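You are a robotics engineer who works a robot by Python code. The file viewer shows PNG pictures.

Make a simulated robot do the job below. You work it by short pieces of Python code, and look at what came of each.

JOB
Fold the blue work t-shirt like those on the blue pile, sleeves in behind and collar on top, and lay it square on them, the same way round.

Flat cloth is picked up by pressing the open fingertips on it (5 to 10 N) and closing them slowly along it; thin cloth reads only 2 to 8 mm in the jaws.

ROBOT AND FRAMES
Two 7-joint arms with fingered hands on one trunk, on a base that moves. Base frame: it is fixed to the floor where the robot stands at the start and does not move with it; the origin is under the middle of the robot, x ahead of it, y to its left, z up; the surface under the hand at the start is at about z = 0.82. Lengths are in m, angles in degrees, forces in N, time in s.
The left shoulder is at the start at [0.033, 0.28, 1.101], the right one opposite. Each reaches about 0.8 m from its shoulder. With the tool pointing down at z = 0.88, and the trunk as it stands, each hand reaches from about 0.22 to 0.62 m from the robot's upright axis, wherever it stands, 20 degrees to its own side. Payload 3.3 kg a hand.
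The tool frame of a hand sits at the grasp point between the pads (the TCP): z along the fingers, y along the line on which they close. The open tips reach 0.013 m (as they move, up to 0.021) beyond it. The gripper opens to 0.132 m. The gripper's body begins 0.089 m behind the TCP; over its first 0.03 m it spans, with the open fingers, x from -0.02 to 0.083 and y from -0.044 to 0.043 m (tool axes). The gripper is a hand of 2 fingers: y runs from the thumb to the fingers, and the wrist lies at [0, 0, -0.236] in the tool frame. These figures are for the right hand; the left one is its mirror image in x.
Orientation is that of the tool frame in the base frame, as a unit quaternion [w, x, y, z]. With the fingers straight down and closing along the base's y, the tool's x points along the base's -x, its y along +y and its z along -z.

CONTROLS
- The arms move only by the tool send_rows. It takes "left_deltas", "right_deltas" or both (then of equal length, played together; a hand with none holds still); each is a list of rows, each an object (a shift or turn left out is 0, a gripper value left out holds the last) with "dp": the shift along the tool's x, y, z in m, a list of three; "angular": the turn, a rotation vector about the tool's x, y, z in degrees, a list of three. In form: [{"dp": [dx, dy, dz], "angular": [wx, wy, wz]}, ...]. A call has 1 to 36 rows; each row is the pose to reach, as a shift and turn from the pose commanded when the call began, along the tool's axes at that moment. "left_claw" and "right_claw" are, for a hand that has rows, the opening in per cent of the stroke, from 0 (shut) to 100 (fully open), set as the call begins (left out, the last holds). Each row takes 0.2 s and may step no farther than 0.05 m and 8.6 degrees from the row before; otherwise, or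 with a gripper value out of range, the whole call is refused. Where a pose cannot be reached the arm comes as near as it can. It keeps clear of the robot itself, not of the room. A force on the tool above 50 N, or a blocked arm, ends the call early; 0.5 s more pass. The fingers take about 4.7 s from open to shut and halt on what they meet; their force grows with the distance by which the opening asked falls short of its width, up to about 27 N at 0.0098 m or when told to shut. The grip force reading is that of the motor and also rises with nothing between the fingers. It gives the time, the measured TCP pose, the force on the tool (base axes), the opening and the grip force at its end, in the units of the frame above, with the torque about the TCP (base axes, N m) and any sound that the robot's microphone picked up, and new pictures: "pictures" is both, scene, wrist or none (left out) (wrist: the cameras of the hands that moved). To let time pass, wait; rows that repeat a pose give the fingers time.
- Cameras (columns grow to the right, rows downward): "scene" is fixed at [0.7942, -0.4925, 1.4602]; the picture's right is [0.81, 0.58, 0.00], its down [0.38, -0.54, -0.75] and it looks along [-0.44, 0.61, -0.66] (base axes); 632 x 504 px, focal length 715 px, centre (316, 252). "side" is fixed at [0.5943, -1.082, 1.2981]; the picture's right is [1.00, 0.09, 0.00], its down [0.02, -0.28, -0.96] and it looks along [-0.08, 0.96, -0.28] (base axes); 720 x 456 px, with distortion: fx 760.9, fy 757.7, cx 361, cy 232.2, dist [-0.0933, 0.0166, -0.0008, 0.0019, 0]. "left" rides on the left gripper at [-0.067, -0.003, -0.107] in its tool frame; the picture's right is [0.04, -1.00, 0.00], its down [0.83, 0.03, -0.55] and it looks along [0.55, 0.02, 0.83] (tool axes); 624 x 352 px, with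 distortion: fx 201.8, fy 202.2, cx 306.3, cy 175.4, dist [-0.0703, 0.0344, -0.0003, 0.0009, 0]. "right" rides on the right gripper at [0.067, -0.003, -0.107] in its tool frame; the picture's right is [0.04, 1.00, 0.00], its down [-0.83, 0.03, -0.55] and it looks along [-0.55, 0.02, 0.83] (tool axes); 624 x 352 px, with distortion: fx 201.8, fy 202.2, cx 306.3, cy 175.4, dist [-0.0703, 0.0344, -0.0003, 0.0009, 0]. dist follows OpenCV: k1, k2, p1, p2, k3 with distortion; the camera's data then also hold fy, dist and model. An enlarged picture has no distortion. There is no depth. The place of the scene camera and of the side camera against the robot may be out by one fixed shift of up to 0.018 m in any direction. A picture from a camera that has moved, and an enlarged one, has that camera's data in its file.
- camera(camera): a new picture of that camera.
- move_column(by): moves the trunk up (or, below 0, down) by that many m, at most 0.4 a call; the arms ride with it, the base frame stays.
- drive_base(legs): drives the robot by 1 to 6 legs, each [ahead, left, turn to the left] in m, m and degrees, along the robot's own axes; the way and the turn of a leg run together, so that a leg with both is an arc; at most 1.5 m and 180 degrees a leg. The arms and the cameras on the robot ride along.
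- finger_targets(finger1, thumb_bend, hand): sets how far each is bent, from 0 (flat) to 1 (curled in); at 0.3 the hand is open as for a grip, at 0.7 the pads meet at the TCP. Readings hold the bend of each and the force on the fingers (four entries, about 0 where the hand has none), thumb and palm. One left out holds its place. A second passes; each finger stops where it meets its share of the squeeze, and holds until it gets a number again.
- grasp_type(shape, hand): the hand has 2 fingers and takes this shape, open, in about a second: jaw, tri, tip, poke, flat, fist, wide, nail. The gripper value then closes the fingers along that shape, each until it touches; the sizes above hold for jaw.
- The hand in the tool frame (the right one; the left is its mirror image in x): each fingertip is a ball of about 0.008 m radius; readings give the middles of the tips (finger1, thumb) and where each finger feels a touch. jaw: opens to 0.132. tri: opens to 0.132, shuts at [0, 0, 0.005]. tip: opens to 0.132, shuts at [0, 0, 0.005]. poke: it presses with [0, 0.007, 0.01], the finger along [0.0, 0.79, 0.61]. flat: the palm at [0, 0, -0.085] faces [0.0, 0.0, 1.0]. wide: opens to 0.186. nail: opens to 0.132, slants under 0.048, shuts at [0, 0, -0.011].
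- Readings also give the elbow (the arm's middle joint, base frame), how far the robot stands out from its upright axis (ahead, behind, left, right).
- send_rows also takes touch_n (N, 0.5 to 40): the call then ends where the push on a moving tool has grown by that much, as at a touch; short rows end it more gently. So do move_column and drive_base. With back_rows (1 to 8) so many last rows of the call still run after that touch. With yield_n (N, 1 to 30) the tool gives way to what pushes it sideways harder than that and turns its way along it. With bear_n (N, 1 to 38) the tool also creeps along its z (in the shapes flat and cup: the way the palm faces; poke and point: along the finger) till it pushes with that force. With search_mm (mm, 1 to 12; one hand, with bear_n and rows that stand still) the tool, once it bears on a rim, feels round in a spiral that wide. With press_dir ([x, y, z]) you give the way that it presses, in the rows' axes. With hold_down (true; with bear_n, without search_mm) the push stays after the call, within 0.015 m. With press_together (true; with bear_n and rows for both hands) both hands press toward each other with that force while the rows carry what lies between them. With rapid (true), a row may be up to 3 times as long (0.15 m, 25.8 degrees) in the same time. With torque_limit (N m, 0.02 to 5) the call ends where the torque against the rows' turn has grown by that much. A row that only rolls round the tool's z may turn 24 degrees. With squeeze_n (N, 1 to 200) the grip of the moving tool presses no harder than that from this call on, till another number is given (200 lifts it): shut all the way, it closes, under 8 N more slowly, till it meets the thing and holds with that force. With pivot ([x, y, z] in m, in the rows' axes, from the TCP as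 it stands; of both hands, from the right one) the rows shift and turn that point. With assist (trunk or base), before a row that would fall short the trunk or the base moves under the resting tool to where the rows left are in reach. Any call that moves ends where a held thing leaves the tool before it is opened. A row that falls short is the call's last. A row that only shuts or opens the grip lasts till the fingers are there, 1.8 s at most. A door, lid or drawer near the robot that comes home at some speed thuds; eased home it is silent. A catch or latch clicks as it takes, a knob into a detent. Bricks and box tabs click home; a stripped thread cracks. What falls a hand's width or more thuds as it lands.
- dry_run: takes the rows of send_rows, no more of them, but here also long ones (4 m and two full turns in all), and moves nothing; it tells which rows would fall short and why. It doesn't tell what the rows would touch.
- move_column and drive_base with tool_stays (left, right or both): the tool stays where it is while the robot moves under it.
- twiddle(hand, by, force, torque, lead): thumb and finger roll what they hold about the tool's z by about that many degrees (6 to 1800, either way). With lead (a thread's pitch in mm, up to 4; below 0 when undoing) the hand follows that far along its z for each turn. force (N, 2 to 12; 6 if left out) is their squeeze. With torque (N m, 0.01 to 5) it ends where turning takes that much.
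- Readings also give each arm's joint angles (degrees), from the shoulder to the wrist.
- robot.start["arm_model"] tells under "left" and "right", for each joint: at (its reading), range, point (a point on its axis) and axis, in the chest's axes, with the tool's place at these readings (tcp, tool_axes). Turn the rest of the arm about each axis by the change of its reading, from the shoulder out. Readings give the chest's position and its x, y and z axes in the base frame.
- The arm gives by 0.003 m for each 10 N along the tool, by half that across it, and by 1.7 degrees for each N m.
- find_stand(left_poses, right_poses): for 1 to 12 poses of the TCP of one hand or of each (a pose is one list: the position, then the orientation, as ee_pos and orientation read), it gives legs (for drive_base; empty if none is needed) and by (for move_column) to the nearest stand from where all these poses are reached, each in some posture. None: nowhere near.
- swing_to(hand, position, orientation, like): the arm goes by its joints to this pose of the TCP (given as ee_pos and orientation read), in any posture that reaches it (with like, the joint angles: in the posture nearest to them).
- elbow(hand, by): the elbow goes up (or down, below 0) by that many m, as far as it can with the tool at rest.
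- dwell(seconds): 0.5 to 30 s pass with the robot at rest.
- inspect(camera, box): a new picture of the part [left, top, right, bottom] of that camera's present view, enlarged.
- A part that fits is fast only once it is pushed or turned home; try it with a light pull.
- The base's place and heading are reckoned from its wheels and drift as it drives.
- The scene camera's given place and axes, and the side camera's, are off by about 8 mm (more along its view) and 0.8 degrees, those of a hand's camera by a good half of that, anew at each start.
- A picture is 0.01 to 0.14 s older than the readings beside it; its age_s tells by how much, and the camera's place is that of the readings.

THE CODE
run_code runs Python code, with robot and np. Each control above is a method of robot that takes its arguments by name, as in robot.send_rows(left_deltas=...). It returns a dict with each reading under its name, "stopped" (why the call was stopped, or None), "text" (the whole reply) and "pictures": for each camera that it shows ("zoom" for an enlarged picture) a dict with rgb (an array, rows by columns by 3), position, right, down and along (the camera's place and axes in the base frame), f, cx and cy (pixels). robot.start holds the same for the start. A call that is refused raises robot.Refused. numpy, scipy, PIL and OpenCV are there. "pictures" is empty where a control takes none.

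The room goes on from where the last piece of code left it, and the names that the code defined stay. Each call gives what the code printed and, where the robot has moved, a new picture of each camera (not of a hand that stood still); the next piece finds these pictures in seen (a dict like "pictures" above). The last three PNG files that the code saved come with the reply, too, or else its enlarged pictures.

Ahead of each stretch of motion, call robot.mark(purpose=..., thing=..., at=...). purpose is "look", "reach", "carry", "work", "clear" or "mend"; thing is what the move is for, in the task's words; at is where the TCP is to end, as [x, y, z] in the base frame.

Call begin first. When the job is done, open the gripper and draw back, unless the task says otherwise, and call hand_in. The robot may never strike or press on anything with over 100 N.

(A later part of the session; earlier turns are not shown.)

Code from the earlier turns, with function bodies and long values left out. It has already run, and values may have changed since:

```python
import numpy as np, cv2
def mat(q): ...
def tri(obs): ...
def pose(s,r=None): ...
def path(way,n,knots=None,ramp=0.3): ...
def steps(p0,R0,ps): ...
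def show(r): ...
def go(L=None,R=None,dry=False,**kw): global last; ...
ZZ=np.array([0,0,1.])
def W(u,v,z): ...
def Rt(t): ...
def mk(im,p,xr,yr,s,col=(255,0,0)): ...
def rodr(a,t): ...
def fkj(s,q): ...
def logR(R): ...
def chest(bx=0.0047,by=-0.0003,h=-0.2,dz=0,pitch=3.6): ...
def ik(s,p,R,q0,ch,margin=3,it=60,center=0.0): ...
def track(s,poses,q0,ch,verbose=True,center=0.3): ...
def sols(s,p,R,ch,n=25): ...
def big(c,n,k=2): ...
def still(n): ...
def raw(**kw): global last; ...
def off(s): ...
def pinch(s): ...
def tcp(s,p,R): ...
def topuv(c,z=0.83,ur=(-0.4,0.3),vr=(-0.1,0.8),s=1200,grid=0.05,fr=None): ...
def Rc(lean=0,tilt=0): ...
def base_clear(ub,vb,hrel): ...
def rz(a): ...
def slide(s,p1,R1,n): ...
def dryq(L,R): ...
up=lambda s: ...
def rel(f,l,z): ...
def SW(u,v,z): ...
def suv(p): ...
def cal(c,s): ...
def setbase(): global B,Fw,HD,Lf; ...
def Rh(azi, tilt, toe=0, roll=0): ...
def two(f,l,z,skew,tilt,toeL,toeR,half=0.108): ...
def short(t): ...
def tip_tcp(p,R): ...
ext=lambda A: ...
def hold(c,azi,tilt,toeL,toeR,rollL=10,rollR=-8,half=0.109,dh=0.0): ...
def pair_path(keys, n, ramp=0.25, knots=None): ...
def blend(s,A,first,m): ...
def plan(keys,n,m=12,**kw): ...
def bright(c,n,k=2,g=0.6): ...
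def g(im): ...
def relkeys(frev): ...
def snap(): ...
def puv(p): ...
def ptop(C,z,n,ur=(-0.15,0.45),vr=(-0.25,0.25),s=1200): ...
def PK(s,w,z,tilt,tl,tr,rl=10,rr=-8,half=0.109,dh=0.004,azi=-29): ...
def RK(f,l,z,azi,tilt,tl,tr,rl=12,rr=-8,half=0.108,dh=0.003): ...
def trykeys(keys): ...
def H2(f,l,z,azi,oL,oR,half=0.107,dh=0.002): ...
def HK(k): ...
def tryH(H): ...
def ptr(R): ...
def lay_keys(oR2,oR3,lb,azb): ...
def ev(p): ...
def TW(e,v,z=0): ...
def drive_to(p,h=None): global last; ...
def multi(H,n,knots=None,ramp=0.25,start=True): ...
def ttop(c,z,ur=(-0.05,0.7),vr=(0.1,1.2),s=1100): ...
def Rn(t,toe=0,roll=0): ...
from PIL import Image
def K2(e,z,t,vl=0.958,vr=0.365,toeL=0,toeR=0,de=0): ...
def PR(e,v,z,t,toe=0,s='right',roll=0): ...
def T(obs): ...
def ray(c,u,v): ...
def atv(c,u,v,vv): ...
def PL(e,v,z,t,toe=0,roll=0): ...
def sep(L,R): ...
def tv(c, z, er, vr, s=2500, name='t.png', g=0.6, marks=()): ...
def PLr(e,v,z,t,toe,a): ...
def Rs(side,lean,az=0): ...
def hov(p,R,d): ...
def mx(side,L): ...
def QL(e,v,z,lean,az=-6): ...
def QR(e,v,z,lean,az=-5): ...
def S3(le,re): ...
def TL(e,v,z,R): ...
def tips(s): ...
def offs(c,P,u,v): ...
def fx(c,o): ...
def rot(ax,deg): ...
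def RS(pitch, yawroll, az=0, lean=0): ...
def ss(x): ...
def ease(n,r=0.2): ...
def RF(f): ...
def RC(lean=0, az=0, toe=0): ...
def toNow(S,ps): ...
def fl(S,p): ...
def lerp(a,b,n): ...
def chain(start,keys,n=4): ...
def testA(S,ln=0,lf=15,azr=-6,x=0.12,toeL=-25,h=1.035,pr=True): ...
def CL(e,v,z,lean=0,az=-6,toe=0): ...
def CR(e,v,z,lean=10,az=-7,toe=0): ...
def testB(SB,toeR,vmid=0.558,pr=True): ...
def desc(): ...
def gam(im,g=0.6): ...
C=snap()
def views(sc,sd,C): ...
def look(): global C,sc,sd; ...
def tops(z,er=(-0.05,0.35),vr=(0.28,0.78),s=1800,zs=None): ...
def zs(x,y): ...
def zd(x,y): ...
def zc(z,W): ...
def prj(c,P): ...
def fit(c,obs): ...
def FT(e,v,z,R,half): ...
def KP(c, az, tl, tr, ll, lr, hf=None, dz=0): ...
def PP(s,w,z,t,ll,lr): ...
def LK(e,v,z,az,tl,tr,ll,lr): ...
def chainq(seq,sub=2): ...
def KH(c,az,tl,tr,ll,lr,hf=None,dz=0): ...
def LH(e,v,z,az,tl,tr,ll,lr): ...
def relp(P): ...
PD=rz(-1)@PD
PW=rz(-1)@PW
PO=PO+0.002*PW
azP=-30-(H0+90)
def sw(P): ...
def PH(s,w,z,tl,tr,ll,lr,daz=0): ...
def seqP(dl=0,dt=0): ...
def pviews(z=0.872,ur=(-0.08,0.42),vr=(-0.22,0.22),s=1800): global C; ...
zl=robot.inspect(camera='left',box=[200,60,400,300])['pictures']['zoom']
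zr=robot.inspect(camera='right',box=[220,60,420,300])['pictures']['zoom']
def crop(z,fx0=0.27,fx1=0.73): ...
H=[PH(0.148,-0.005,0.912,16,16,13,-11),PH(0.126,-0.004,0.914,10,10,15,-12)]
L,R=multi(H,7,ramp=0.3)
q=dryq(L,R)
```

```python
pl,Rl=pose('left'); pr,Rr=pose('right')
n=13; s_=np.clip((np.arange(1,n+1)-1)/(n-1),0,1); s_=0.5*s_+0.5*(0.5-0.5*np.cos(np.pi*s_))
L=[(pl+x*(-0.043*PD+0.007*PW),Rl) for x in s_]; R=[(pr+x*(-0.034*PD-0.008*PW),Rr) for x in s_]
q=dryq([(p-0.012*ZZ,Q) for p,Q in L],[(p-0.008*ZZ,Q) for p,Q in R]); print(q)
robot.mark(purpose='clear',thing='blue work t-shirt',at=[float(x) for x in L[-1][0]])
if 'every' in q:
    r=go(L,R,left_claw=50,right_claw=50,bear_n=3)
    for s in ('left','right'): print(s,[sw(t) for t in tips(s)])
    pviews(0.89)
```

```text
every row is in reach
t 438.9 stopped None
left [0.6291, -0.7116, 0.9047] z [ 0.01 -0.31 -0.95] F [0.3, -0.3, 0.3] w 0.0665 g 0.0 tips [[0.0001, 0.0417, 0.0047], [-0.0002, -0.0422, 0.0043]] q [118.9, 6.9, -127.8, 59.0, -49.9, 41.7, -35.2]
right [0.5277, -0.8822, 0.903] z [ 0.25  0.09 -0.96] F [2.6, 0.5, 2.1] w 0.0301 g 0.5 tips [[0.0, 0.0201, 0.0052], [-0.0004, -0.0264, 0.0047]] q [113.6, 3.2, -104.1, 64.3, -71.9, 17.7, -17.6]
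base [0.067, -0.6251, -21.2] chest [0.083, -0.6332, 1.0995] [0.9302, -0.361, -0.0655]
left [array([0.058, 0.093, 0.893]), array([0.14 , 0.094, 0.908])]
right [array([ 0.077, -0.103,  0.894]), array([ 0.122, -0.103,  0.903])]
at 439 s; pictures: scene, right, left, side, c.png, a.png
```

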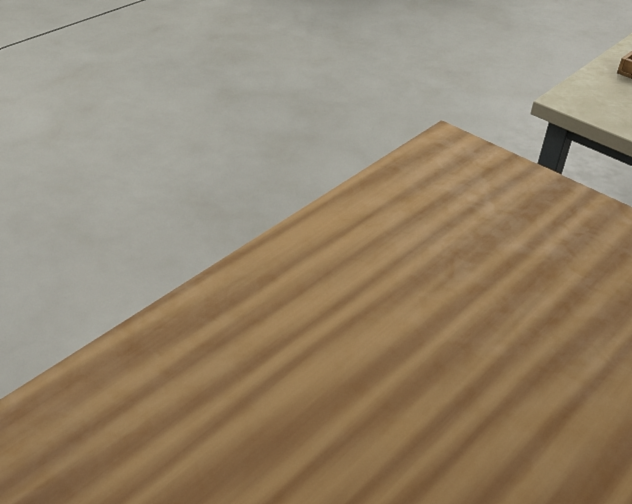

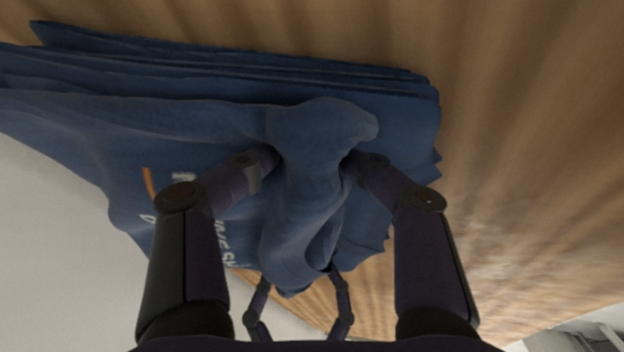

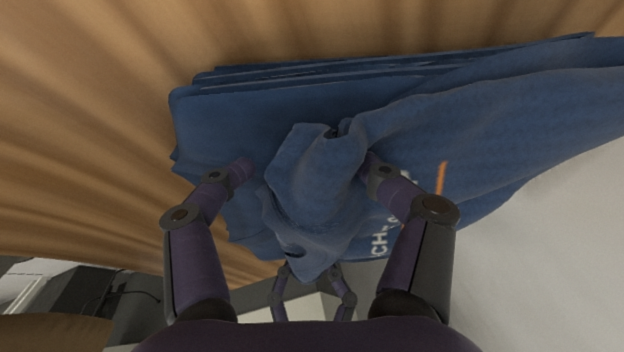

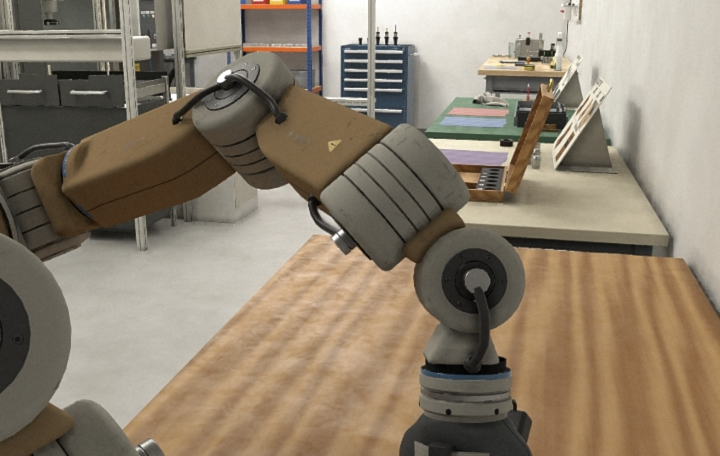

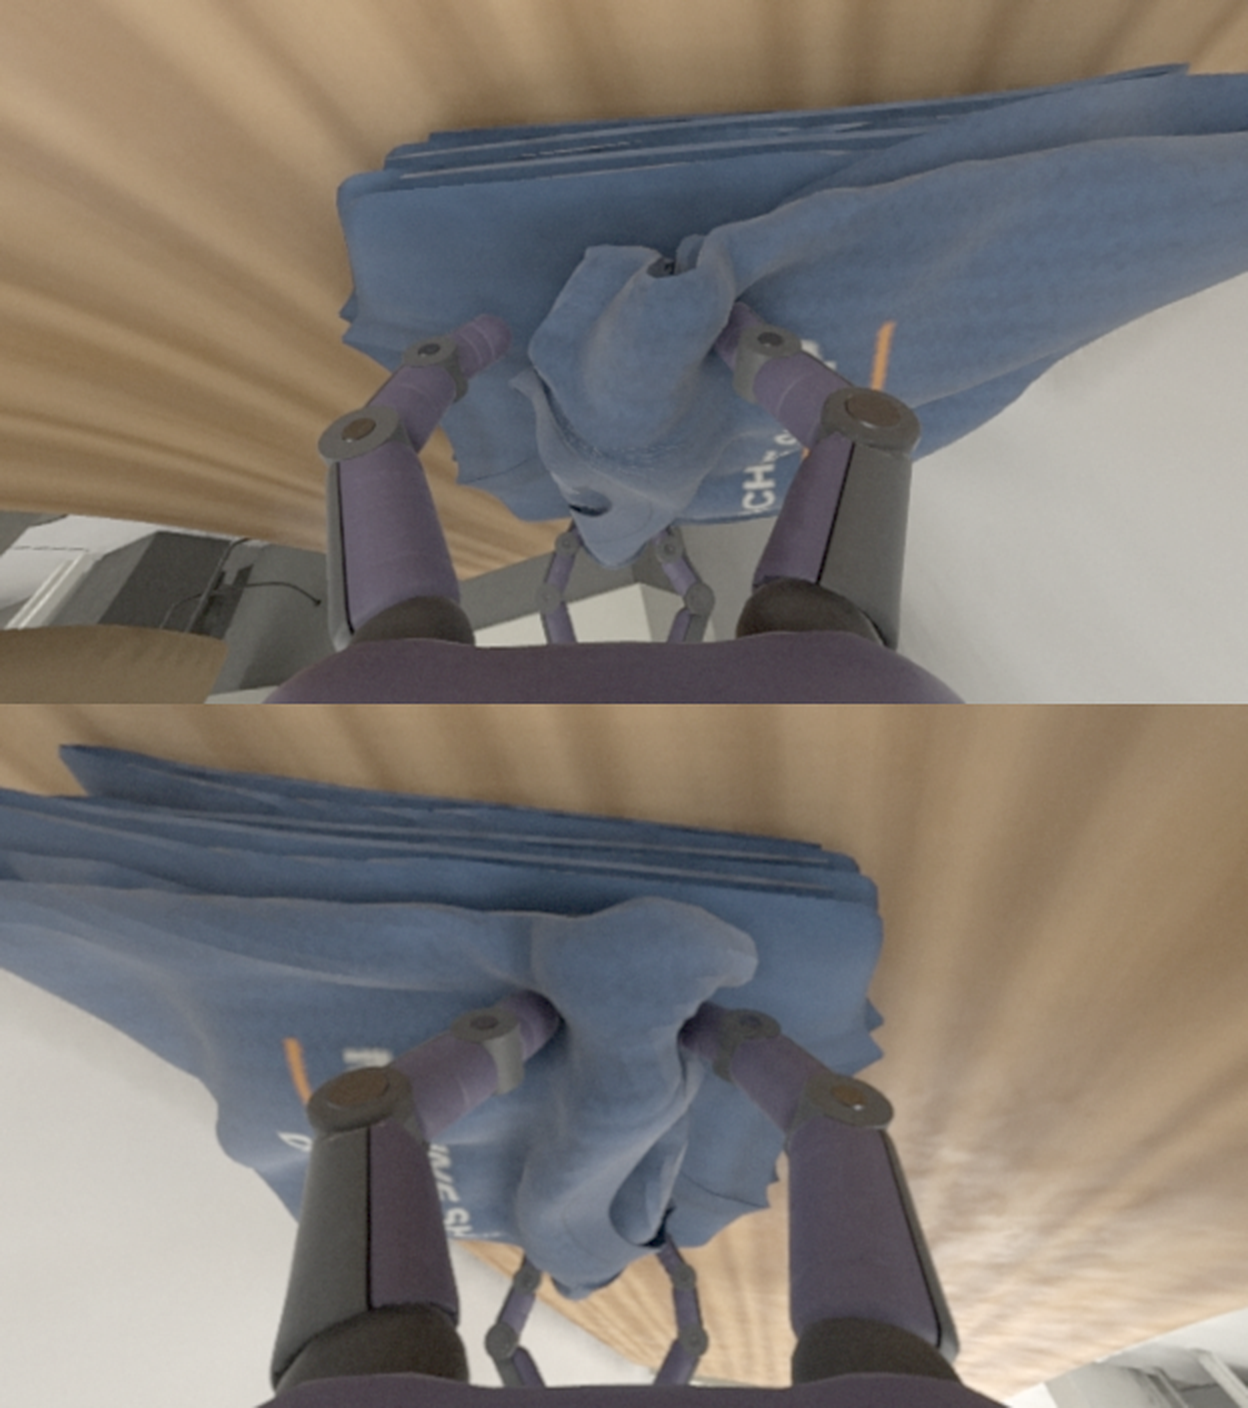

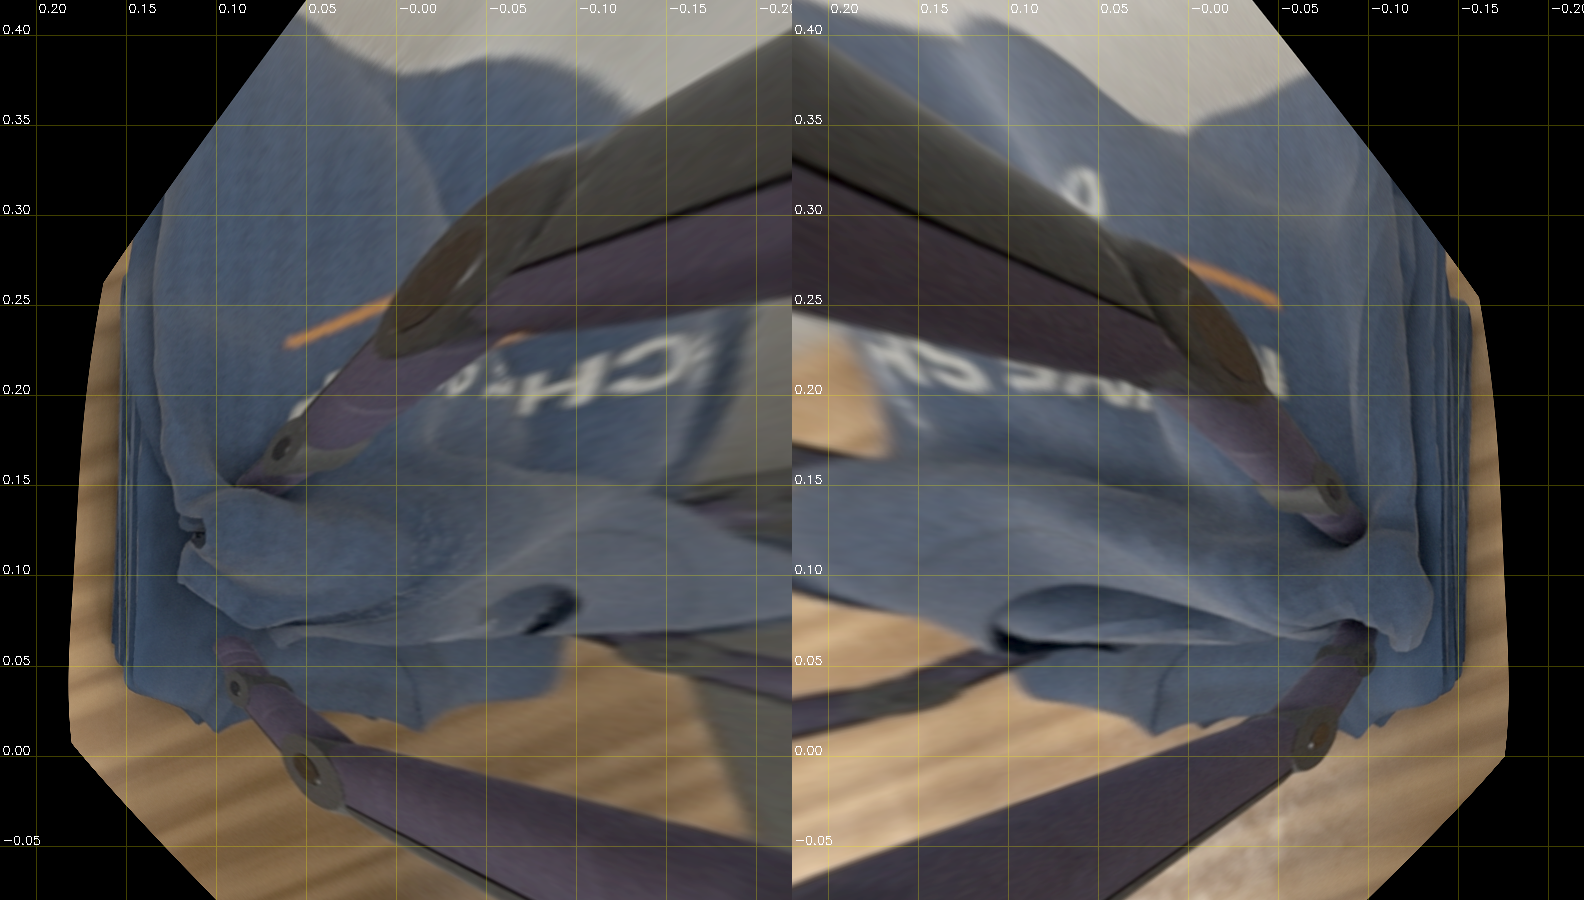

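```python
def PT(s,w,z,tilt=0,lean=0,daz=0): return tip_tcp(PO+s*PD+w*PW+z*ZZ,RC(lean,azP+daz,tilt))
H=[(PT(0.099,0.097,0.935,11,14),PT(0.100,-0.105,0.935,11,-12)),
   (PT(0.085,0.105,0.975,13,9),PT(0.085,-0.112,0.975,13,-8)),
   (PT(0.035,0.115,1.00,14,2),PT(0.035,-0.12,1.00,14,-2))]
L,R=multi(H,12,ramp=0.35)
q=dryq(L,R); print(mx('left',L),mx('right',R),q)
robot.mark(purpose='clear',thing='blue work t-shirt',at=[float(x) for x in H[-1][0][0]])
if 'every' in q:
    r=go(L,R,left_claw=55,right_claw=55)
    pviews(0.895)
```

```text
[0.017 1.966] [0.017 1.691] every row is in reach
t 446.1 stopped None
left [0.584, -0.6624, 1.0048] z [ 0.19 -0.15 -0.97] F [0.1, -0.1, -0.1] w 0.072 g 0.2 tips [[0.0, 0.0444, 0.0044], [0.0003, -0.0453, 0.0049]] q [138.9, 10.4, -123.3, 81.4, -63.3, 35.9, -27.4]
right [0.4668, -0.8649, 1.0041] z [ 0.23 -0.09 -0.97] F [0.4, 0.3, 0.0] w 0.0729 g 0.1 tips [[-0.0002, 0.0442, 0.0051], [0.0002, -0.045, 0.0053]] q [138.4, -2.1, -114.9, 78.8, -70.5, 35.2, -1.5]
base [0.067, -0.6251, -21.2] chest [0.0821, -0.6328, 1.1] [0.9303, -0.3611, -0.0644]
at 446 s; pictures: scene, right, left, side, c.png, a.png
```

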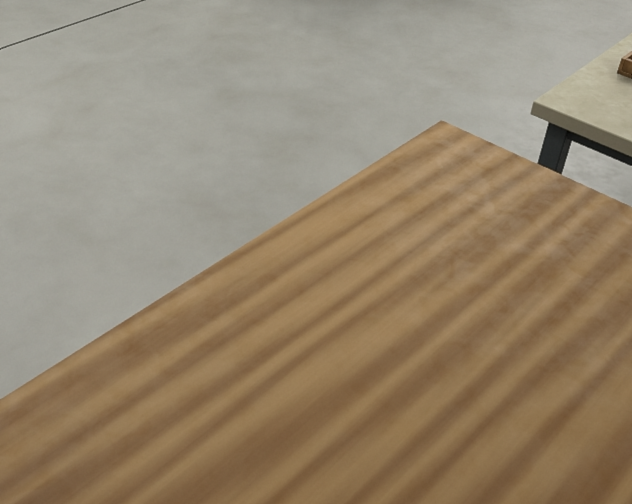

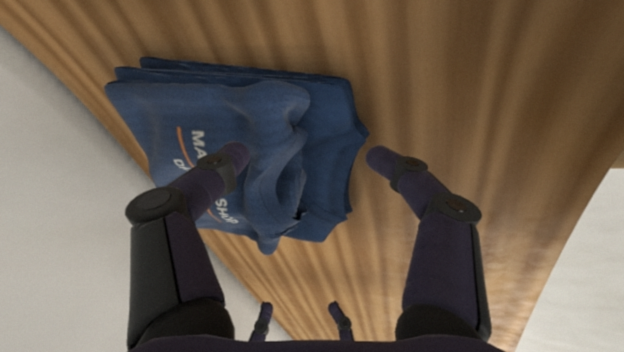

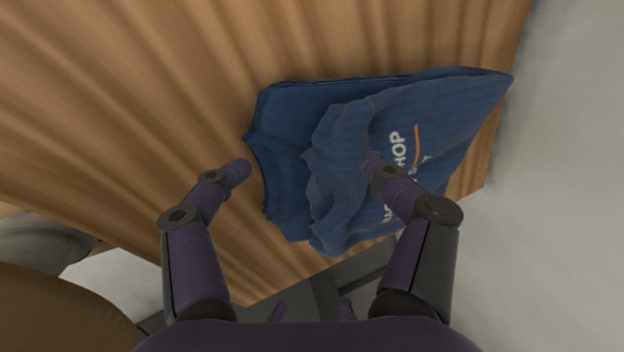

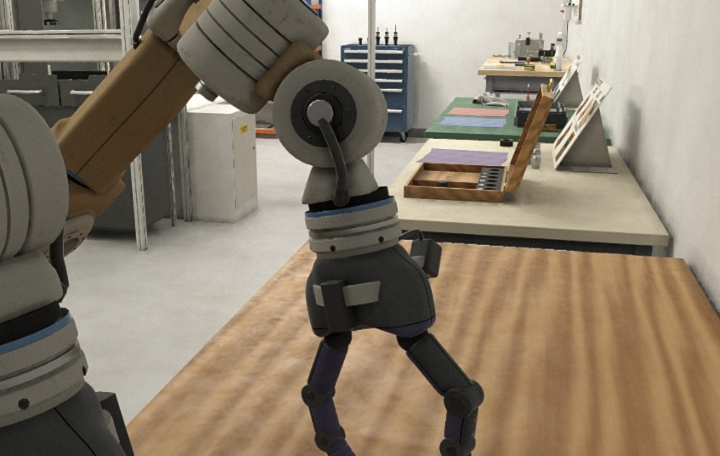

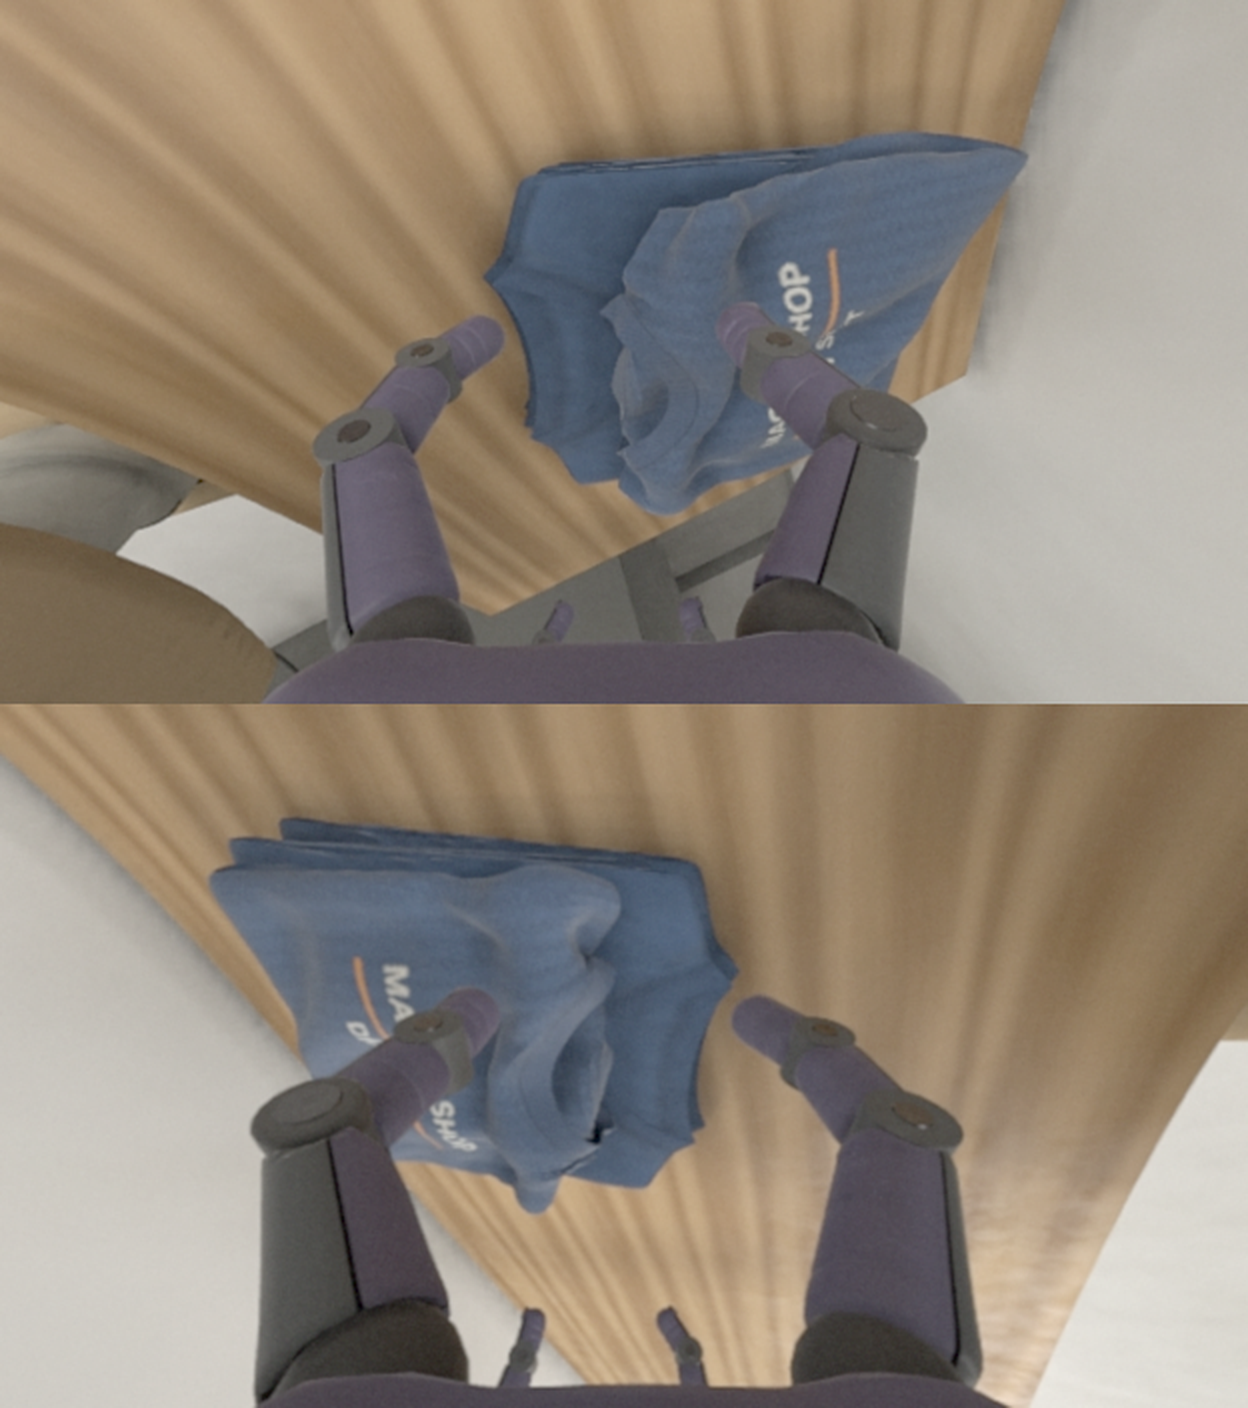

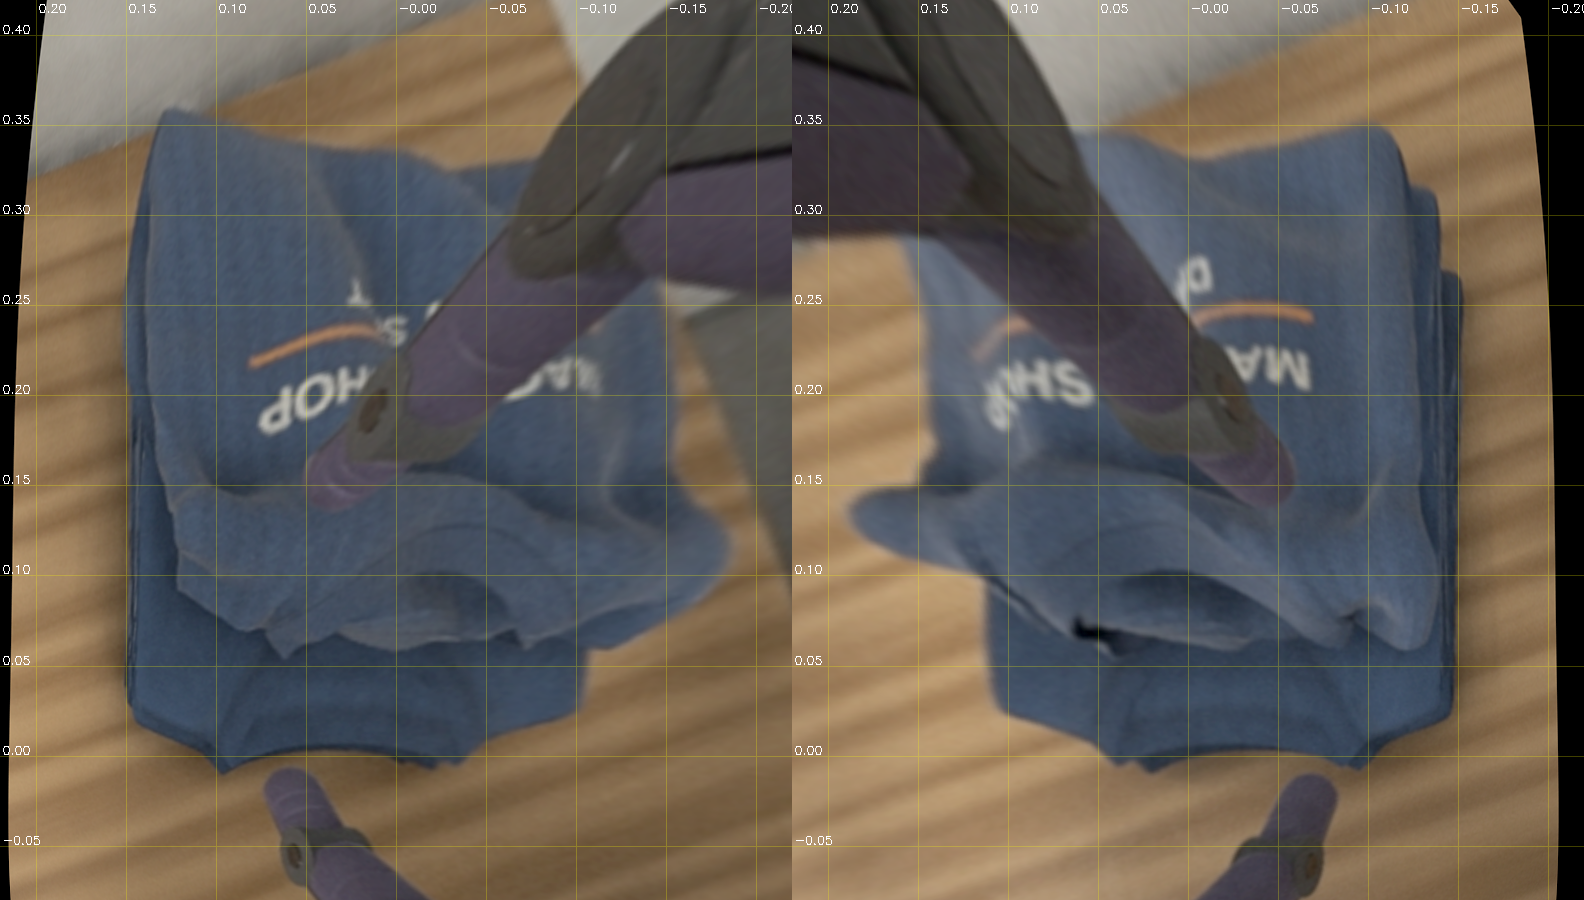

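```python
def hz(side,box,k=3):
    z=robot.inspect(camera=side,box=box)['pictures']['zoom']
    zz=cal(z,side); W=z['rgb'].shape[1]*k
    c=zc(zz,W); c['rgb']=np.array(Image.fromarray(z['rgb']).resize((W,z['rgb'].shape[0]*k),Image.LANCZOS)); return c
def con(im,lo=1,hi=99.5):
    g=im.astype('f4'); a,b=np.percentile(g.mean(2),[lo,hi]); return (255*np.clip((g-a*0.7)/(b*1.15-a*0.7),0,1)**0.8).astype('u1')
ZL=hz('left',[290,90,390,265]); ZR=hz('right',[225,70,325,265])
Image.fromarray(con(ZL['rgb'])[:,500:1400]).save('a.png'); Image.fromarray(con(ZR['rgb'])[:,500:1400]).save('b.png')
print(ZL['rgb'].shape)
```

```text
(1050, 1872, 3)
at 446 s; pictures: a.png, b.png
```

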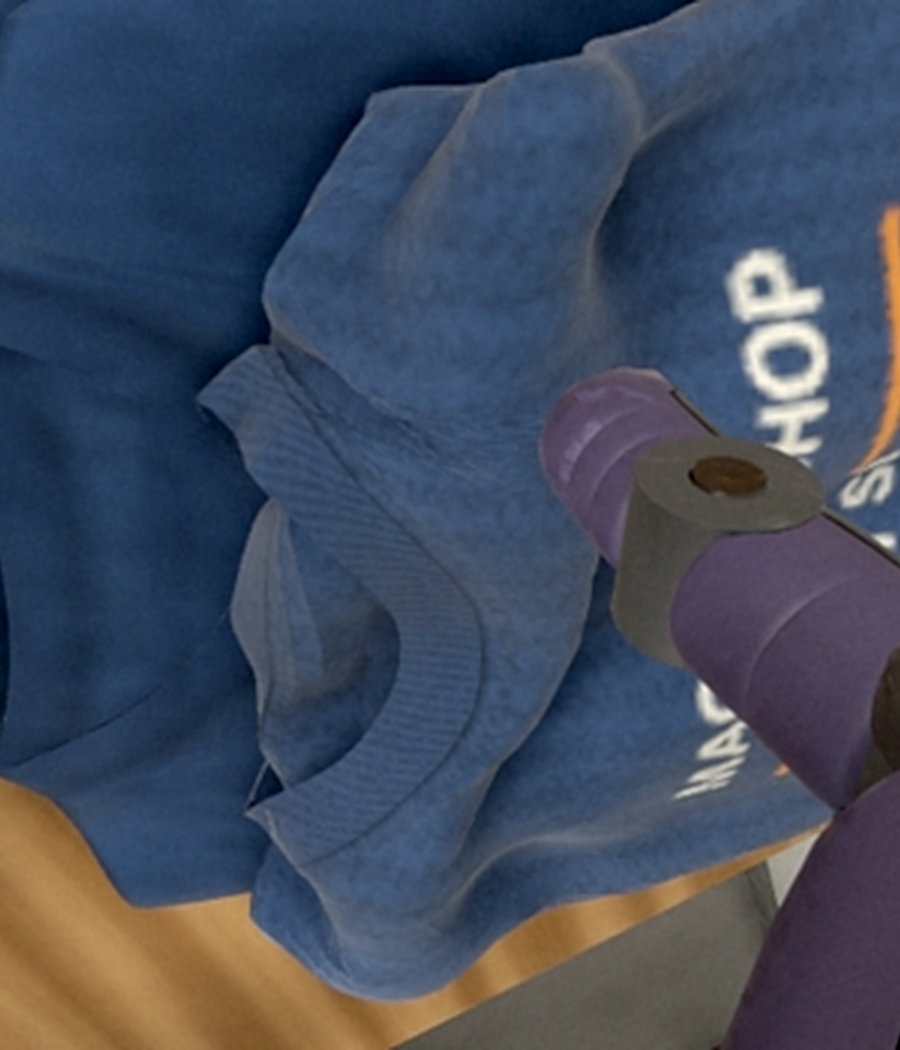

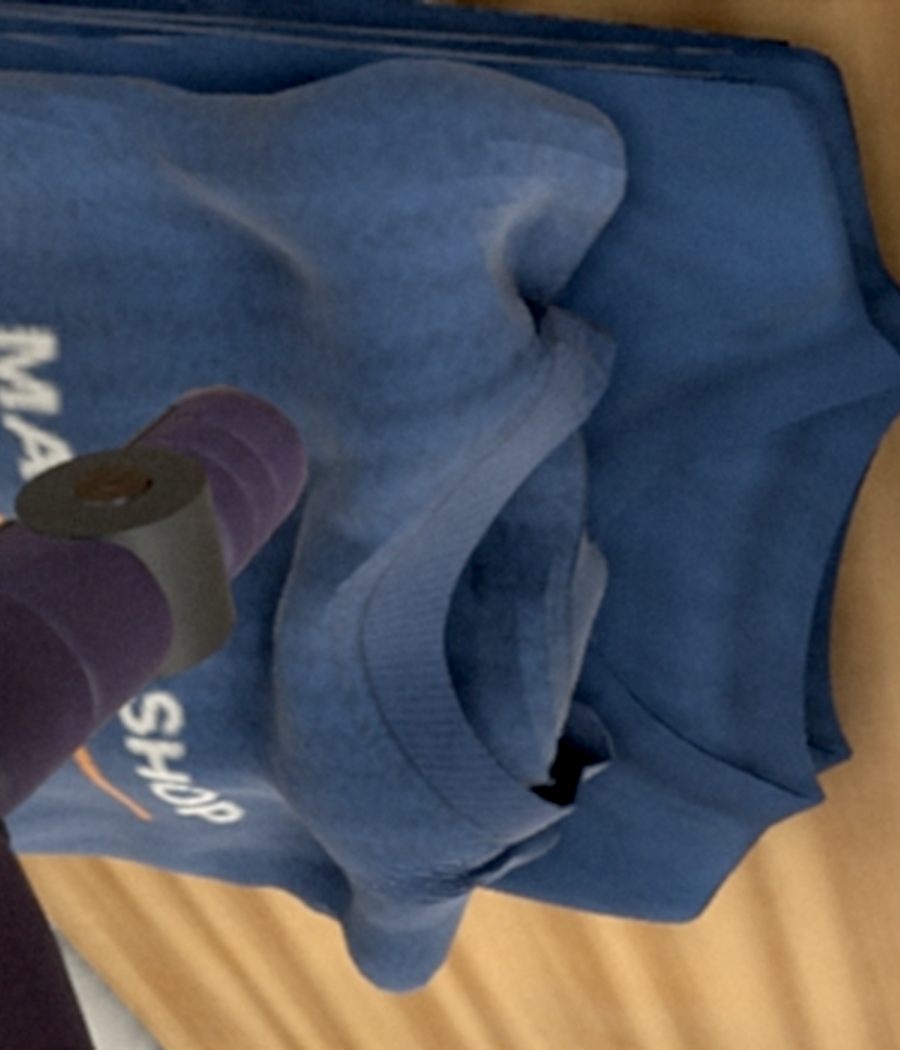

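```python
def TP(obs):
    P,res=tri(obs); return sw(P),np.round(res,3)
for nm,a,b in [('left tip',(200,402),(610,762)),('front band',(400,640),(445,640)),('seam centre',(482,640),(362,640)),('right band end',(250,812),(600,395)),('back fold',(232,610),(605,570)),('P',(765,265),(228,815)),('orange L',(890,210),(148,817)),('left hump',(570,120),(400,985)),('right hump',(390,990),(420,150)),('right corner',(252,915),(622,170)),('left band kink',(245,460),(568,812)),('M',(685,795),(30,335))]:
    print(nm,TP([(ZL,a[0]+500,a[1]),(ZR,b[0]+500,b[1])]))
print('pile R shoulder',TP([(ZL,140+500,905),(ZR,790+500,92)]))
print('pile tip L',TP([(C['left'],246,137),(ZR,822+500,795)]))
```

```text
left tip (array([0.057, 0.054, 0.884]), array([0., 0.]))
front band (array([ 0.097, -0.005,  0.91 ]), array([0., 0.]))
seam centre (array([ 0.116, -0.005,  0.916]), array([0., 0.]))
right band end (array([ 0.062, -0.073,  0.895]), array([0., 0.]))
back fold (array([ 0.063, -0.013,  0.879]), array([0., 0.]))
P (array([0.172, 0.082, 0.914]), array([0.001, 0.001]))
orange L (array([0.2  , 0.09 , 0.915]), array([0., 0.]))
left hump (array([0.112, 0.124, 0.93 ]), array([0.002, 0.002]))
right hump (array([ 0.092, -0.129,  0.923]), array([0.002, 0.002]))
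right corner (array([ 0.06 , -0.122,  0.893]), array([0., 0.]))
left band kink (array([0.062, 0.052, 0.908]), array([0.001, 0.001]))
M (array([ 0.185, -0.08 ,  0.92 ]), array([0.002, 0.002]))
pile R shoulder (array([ 0.03 , -0.135,  0.871]), array([0.001, 0.001]))
pile tip L (array([-0.009,  0.08 ,  0.854]), array([0., 0.]))
at 446 s; pictures: none, as the robot has not moved
```

```python
H=[(PT(0.018,0.106,0.955,34,4),PT(0.016,-0.113,0.955,34,-4)),
   (PT(0.028,0.098,0.922,48,5),PT(0.022,-0.108,0.922,48,-5))]
L,R=multi(H,10,ramp=0.35)
q=dryq(L,R); print(mx('left',L),mx('right',R),q)
robot.mark(purpose='mend',thing='blue work t-shirt',at=[float(x) for x in H[-1][0][0]])
if 'every' in q:
    CA=C; ZL0,ZR0=ZL,ZR
    r=go(L,R,left_claw=36,right_claw=40)
    for s in ('left','right'): print(s,[sw(t) for t in tips(s)])
    C=snap()
    Image.fromarray(np.vstack([gam(C['left']['rgb']),gam(C['right']['rgb'])])).resize((1248,1408),Image.LANCZOS).save('c.png')
    ZL=hz('left',[220,70,420,290]); ZR=hz('right',[200,70,400,290])
    Image.fromarray(con(ZL['rgb'])[:,400:1500]).save('a.png'); Image.fromarray(con(ZR['rgb'])[:,400:1500]).save('b.png')
```

```text
[0.012 4.616] [0.011 4.619] every row is in reach
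t 448.6 stopped None
left [0.5668, -0.6708, 0.9251] z [ 0.6  -0.44 -0.67] F [-0.2, -0.1, 0.1] w 0.0462 g 0.0 tips [[-0.0005, 0.0324, 0.005], [0.0, -0.0323, 0.0052]] q [129.8, 21.4, -122.9, 128.0, -52.8, -31.9, 0.2]
right [0.4582, -0.8474, 0.925] z [ 0.68 -0.29 -0.67] F [1.6, 0.3, -0.5] w 0.0524 g 0.0 tips [[-0.0006, 0.0336, 0.0051], [0.0007, -0.0351, 0.0055]] q [133.3, -12.2, -115.3, 118.5, -74.2, -17.3, 45.9]
base [0.0669, -0.6251, -21.2] chest [0.0816, -0.6322, 1.0999] [0.9303, -0.3611, -0.0639]
left [array([0.006, 0.099, 0.898]), array([0.049, 0.098, 0.946])]
right [array([-0.001, -0.108,  0.897]), array([ 0.045, -0.109,  0.947])]
at 449 s; pictures: scene, right, left, side, c.png, a.png, b.png
```

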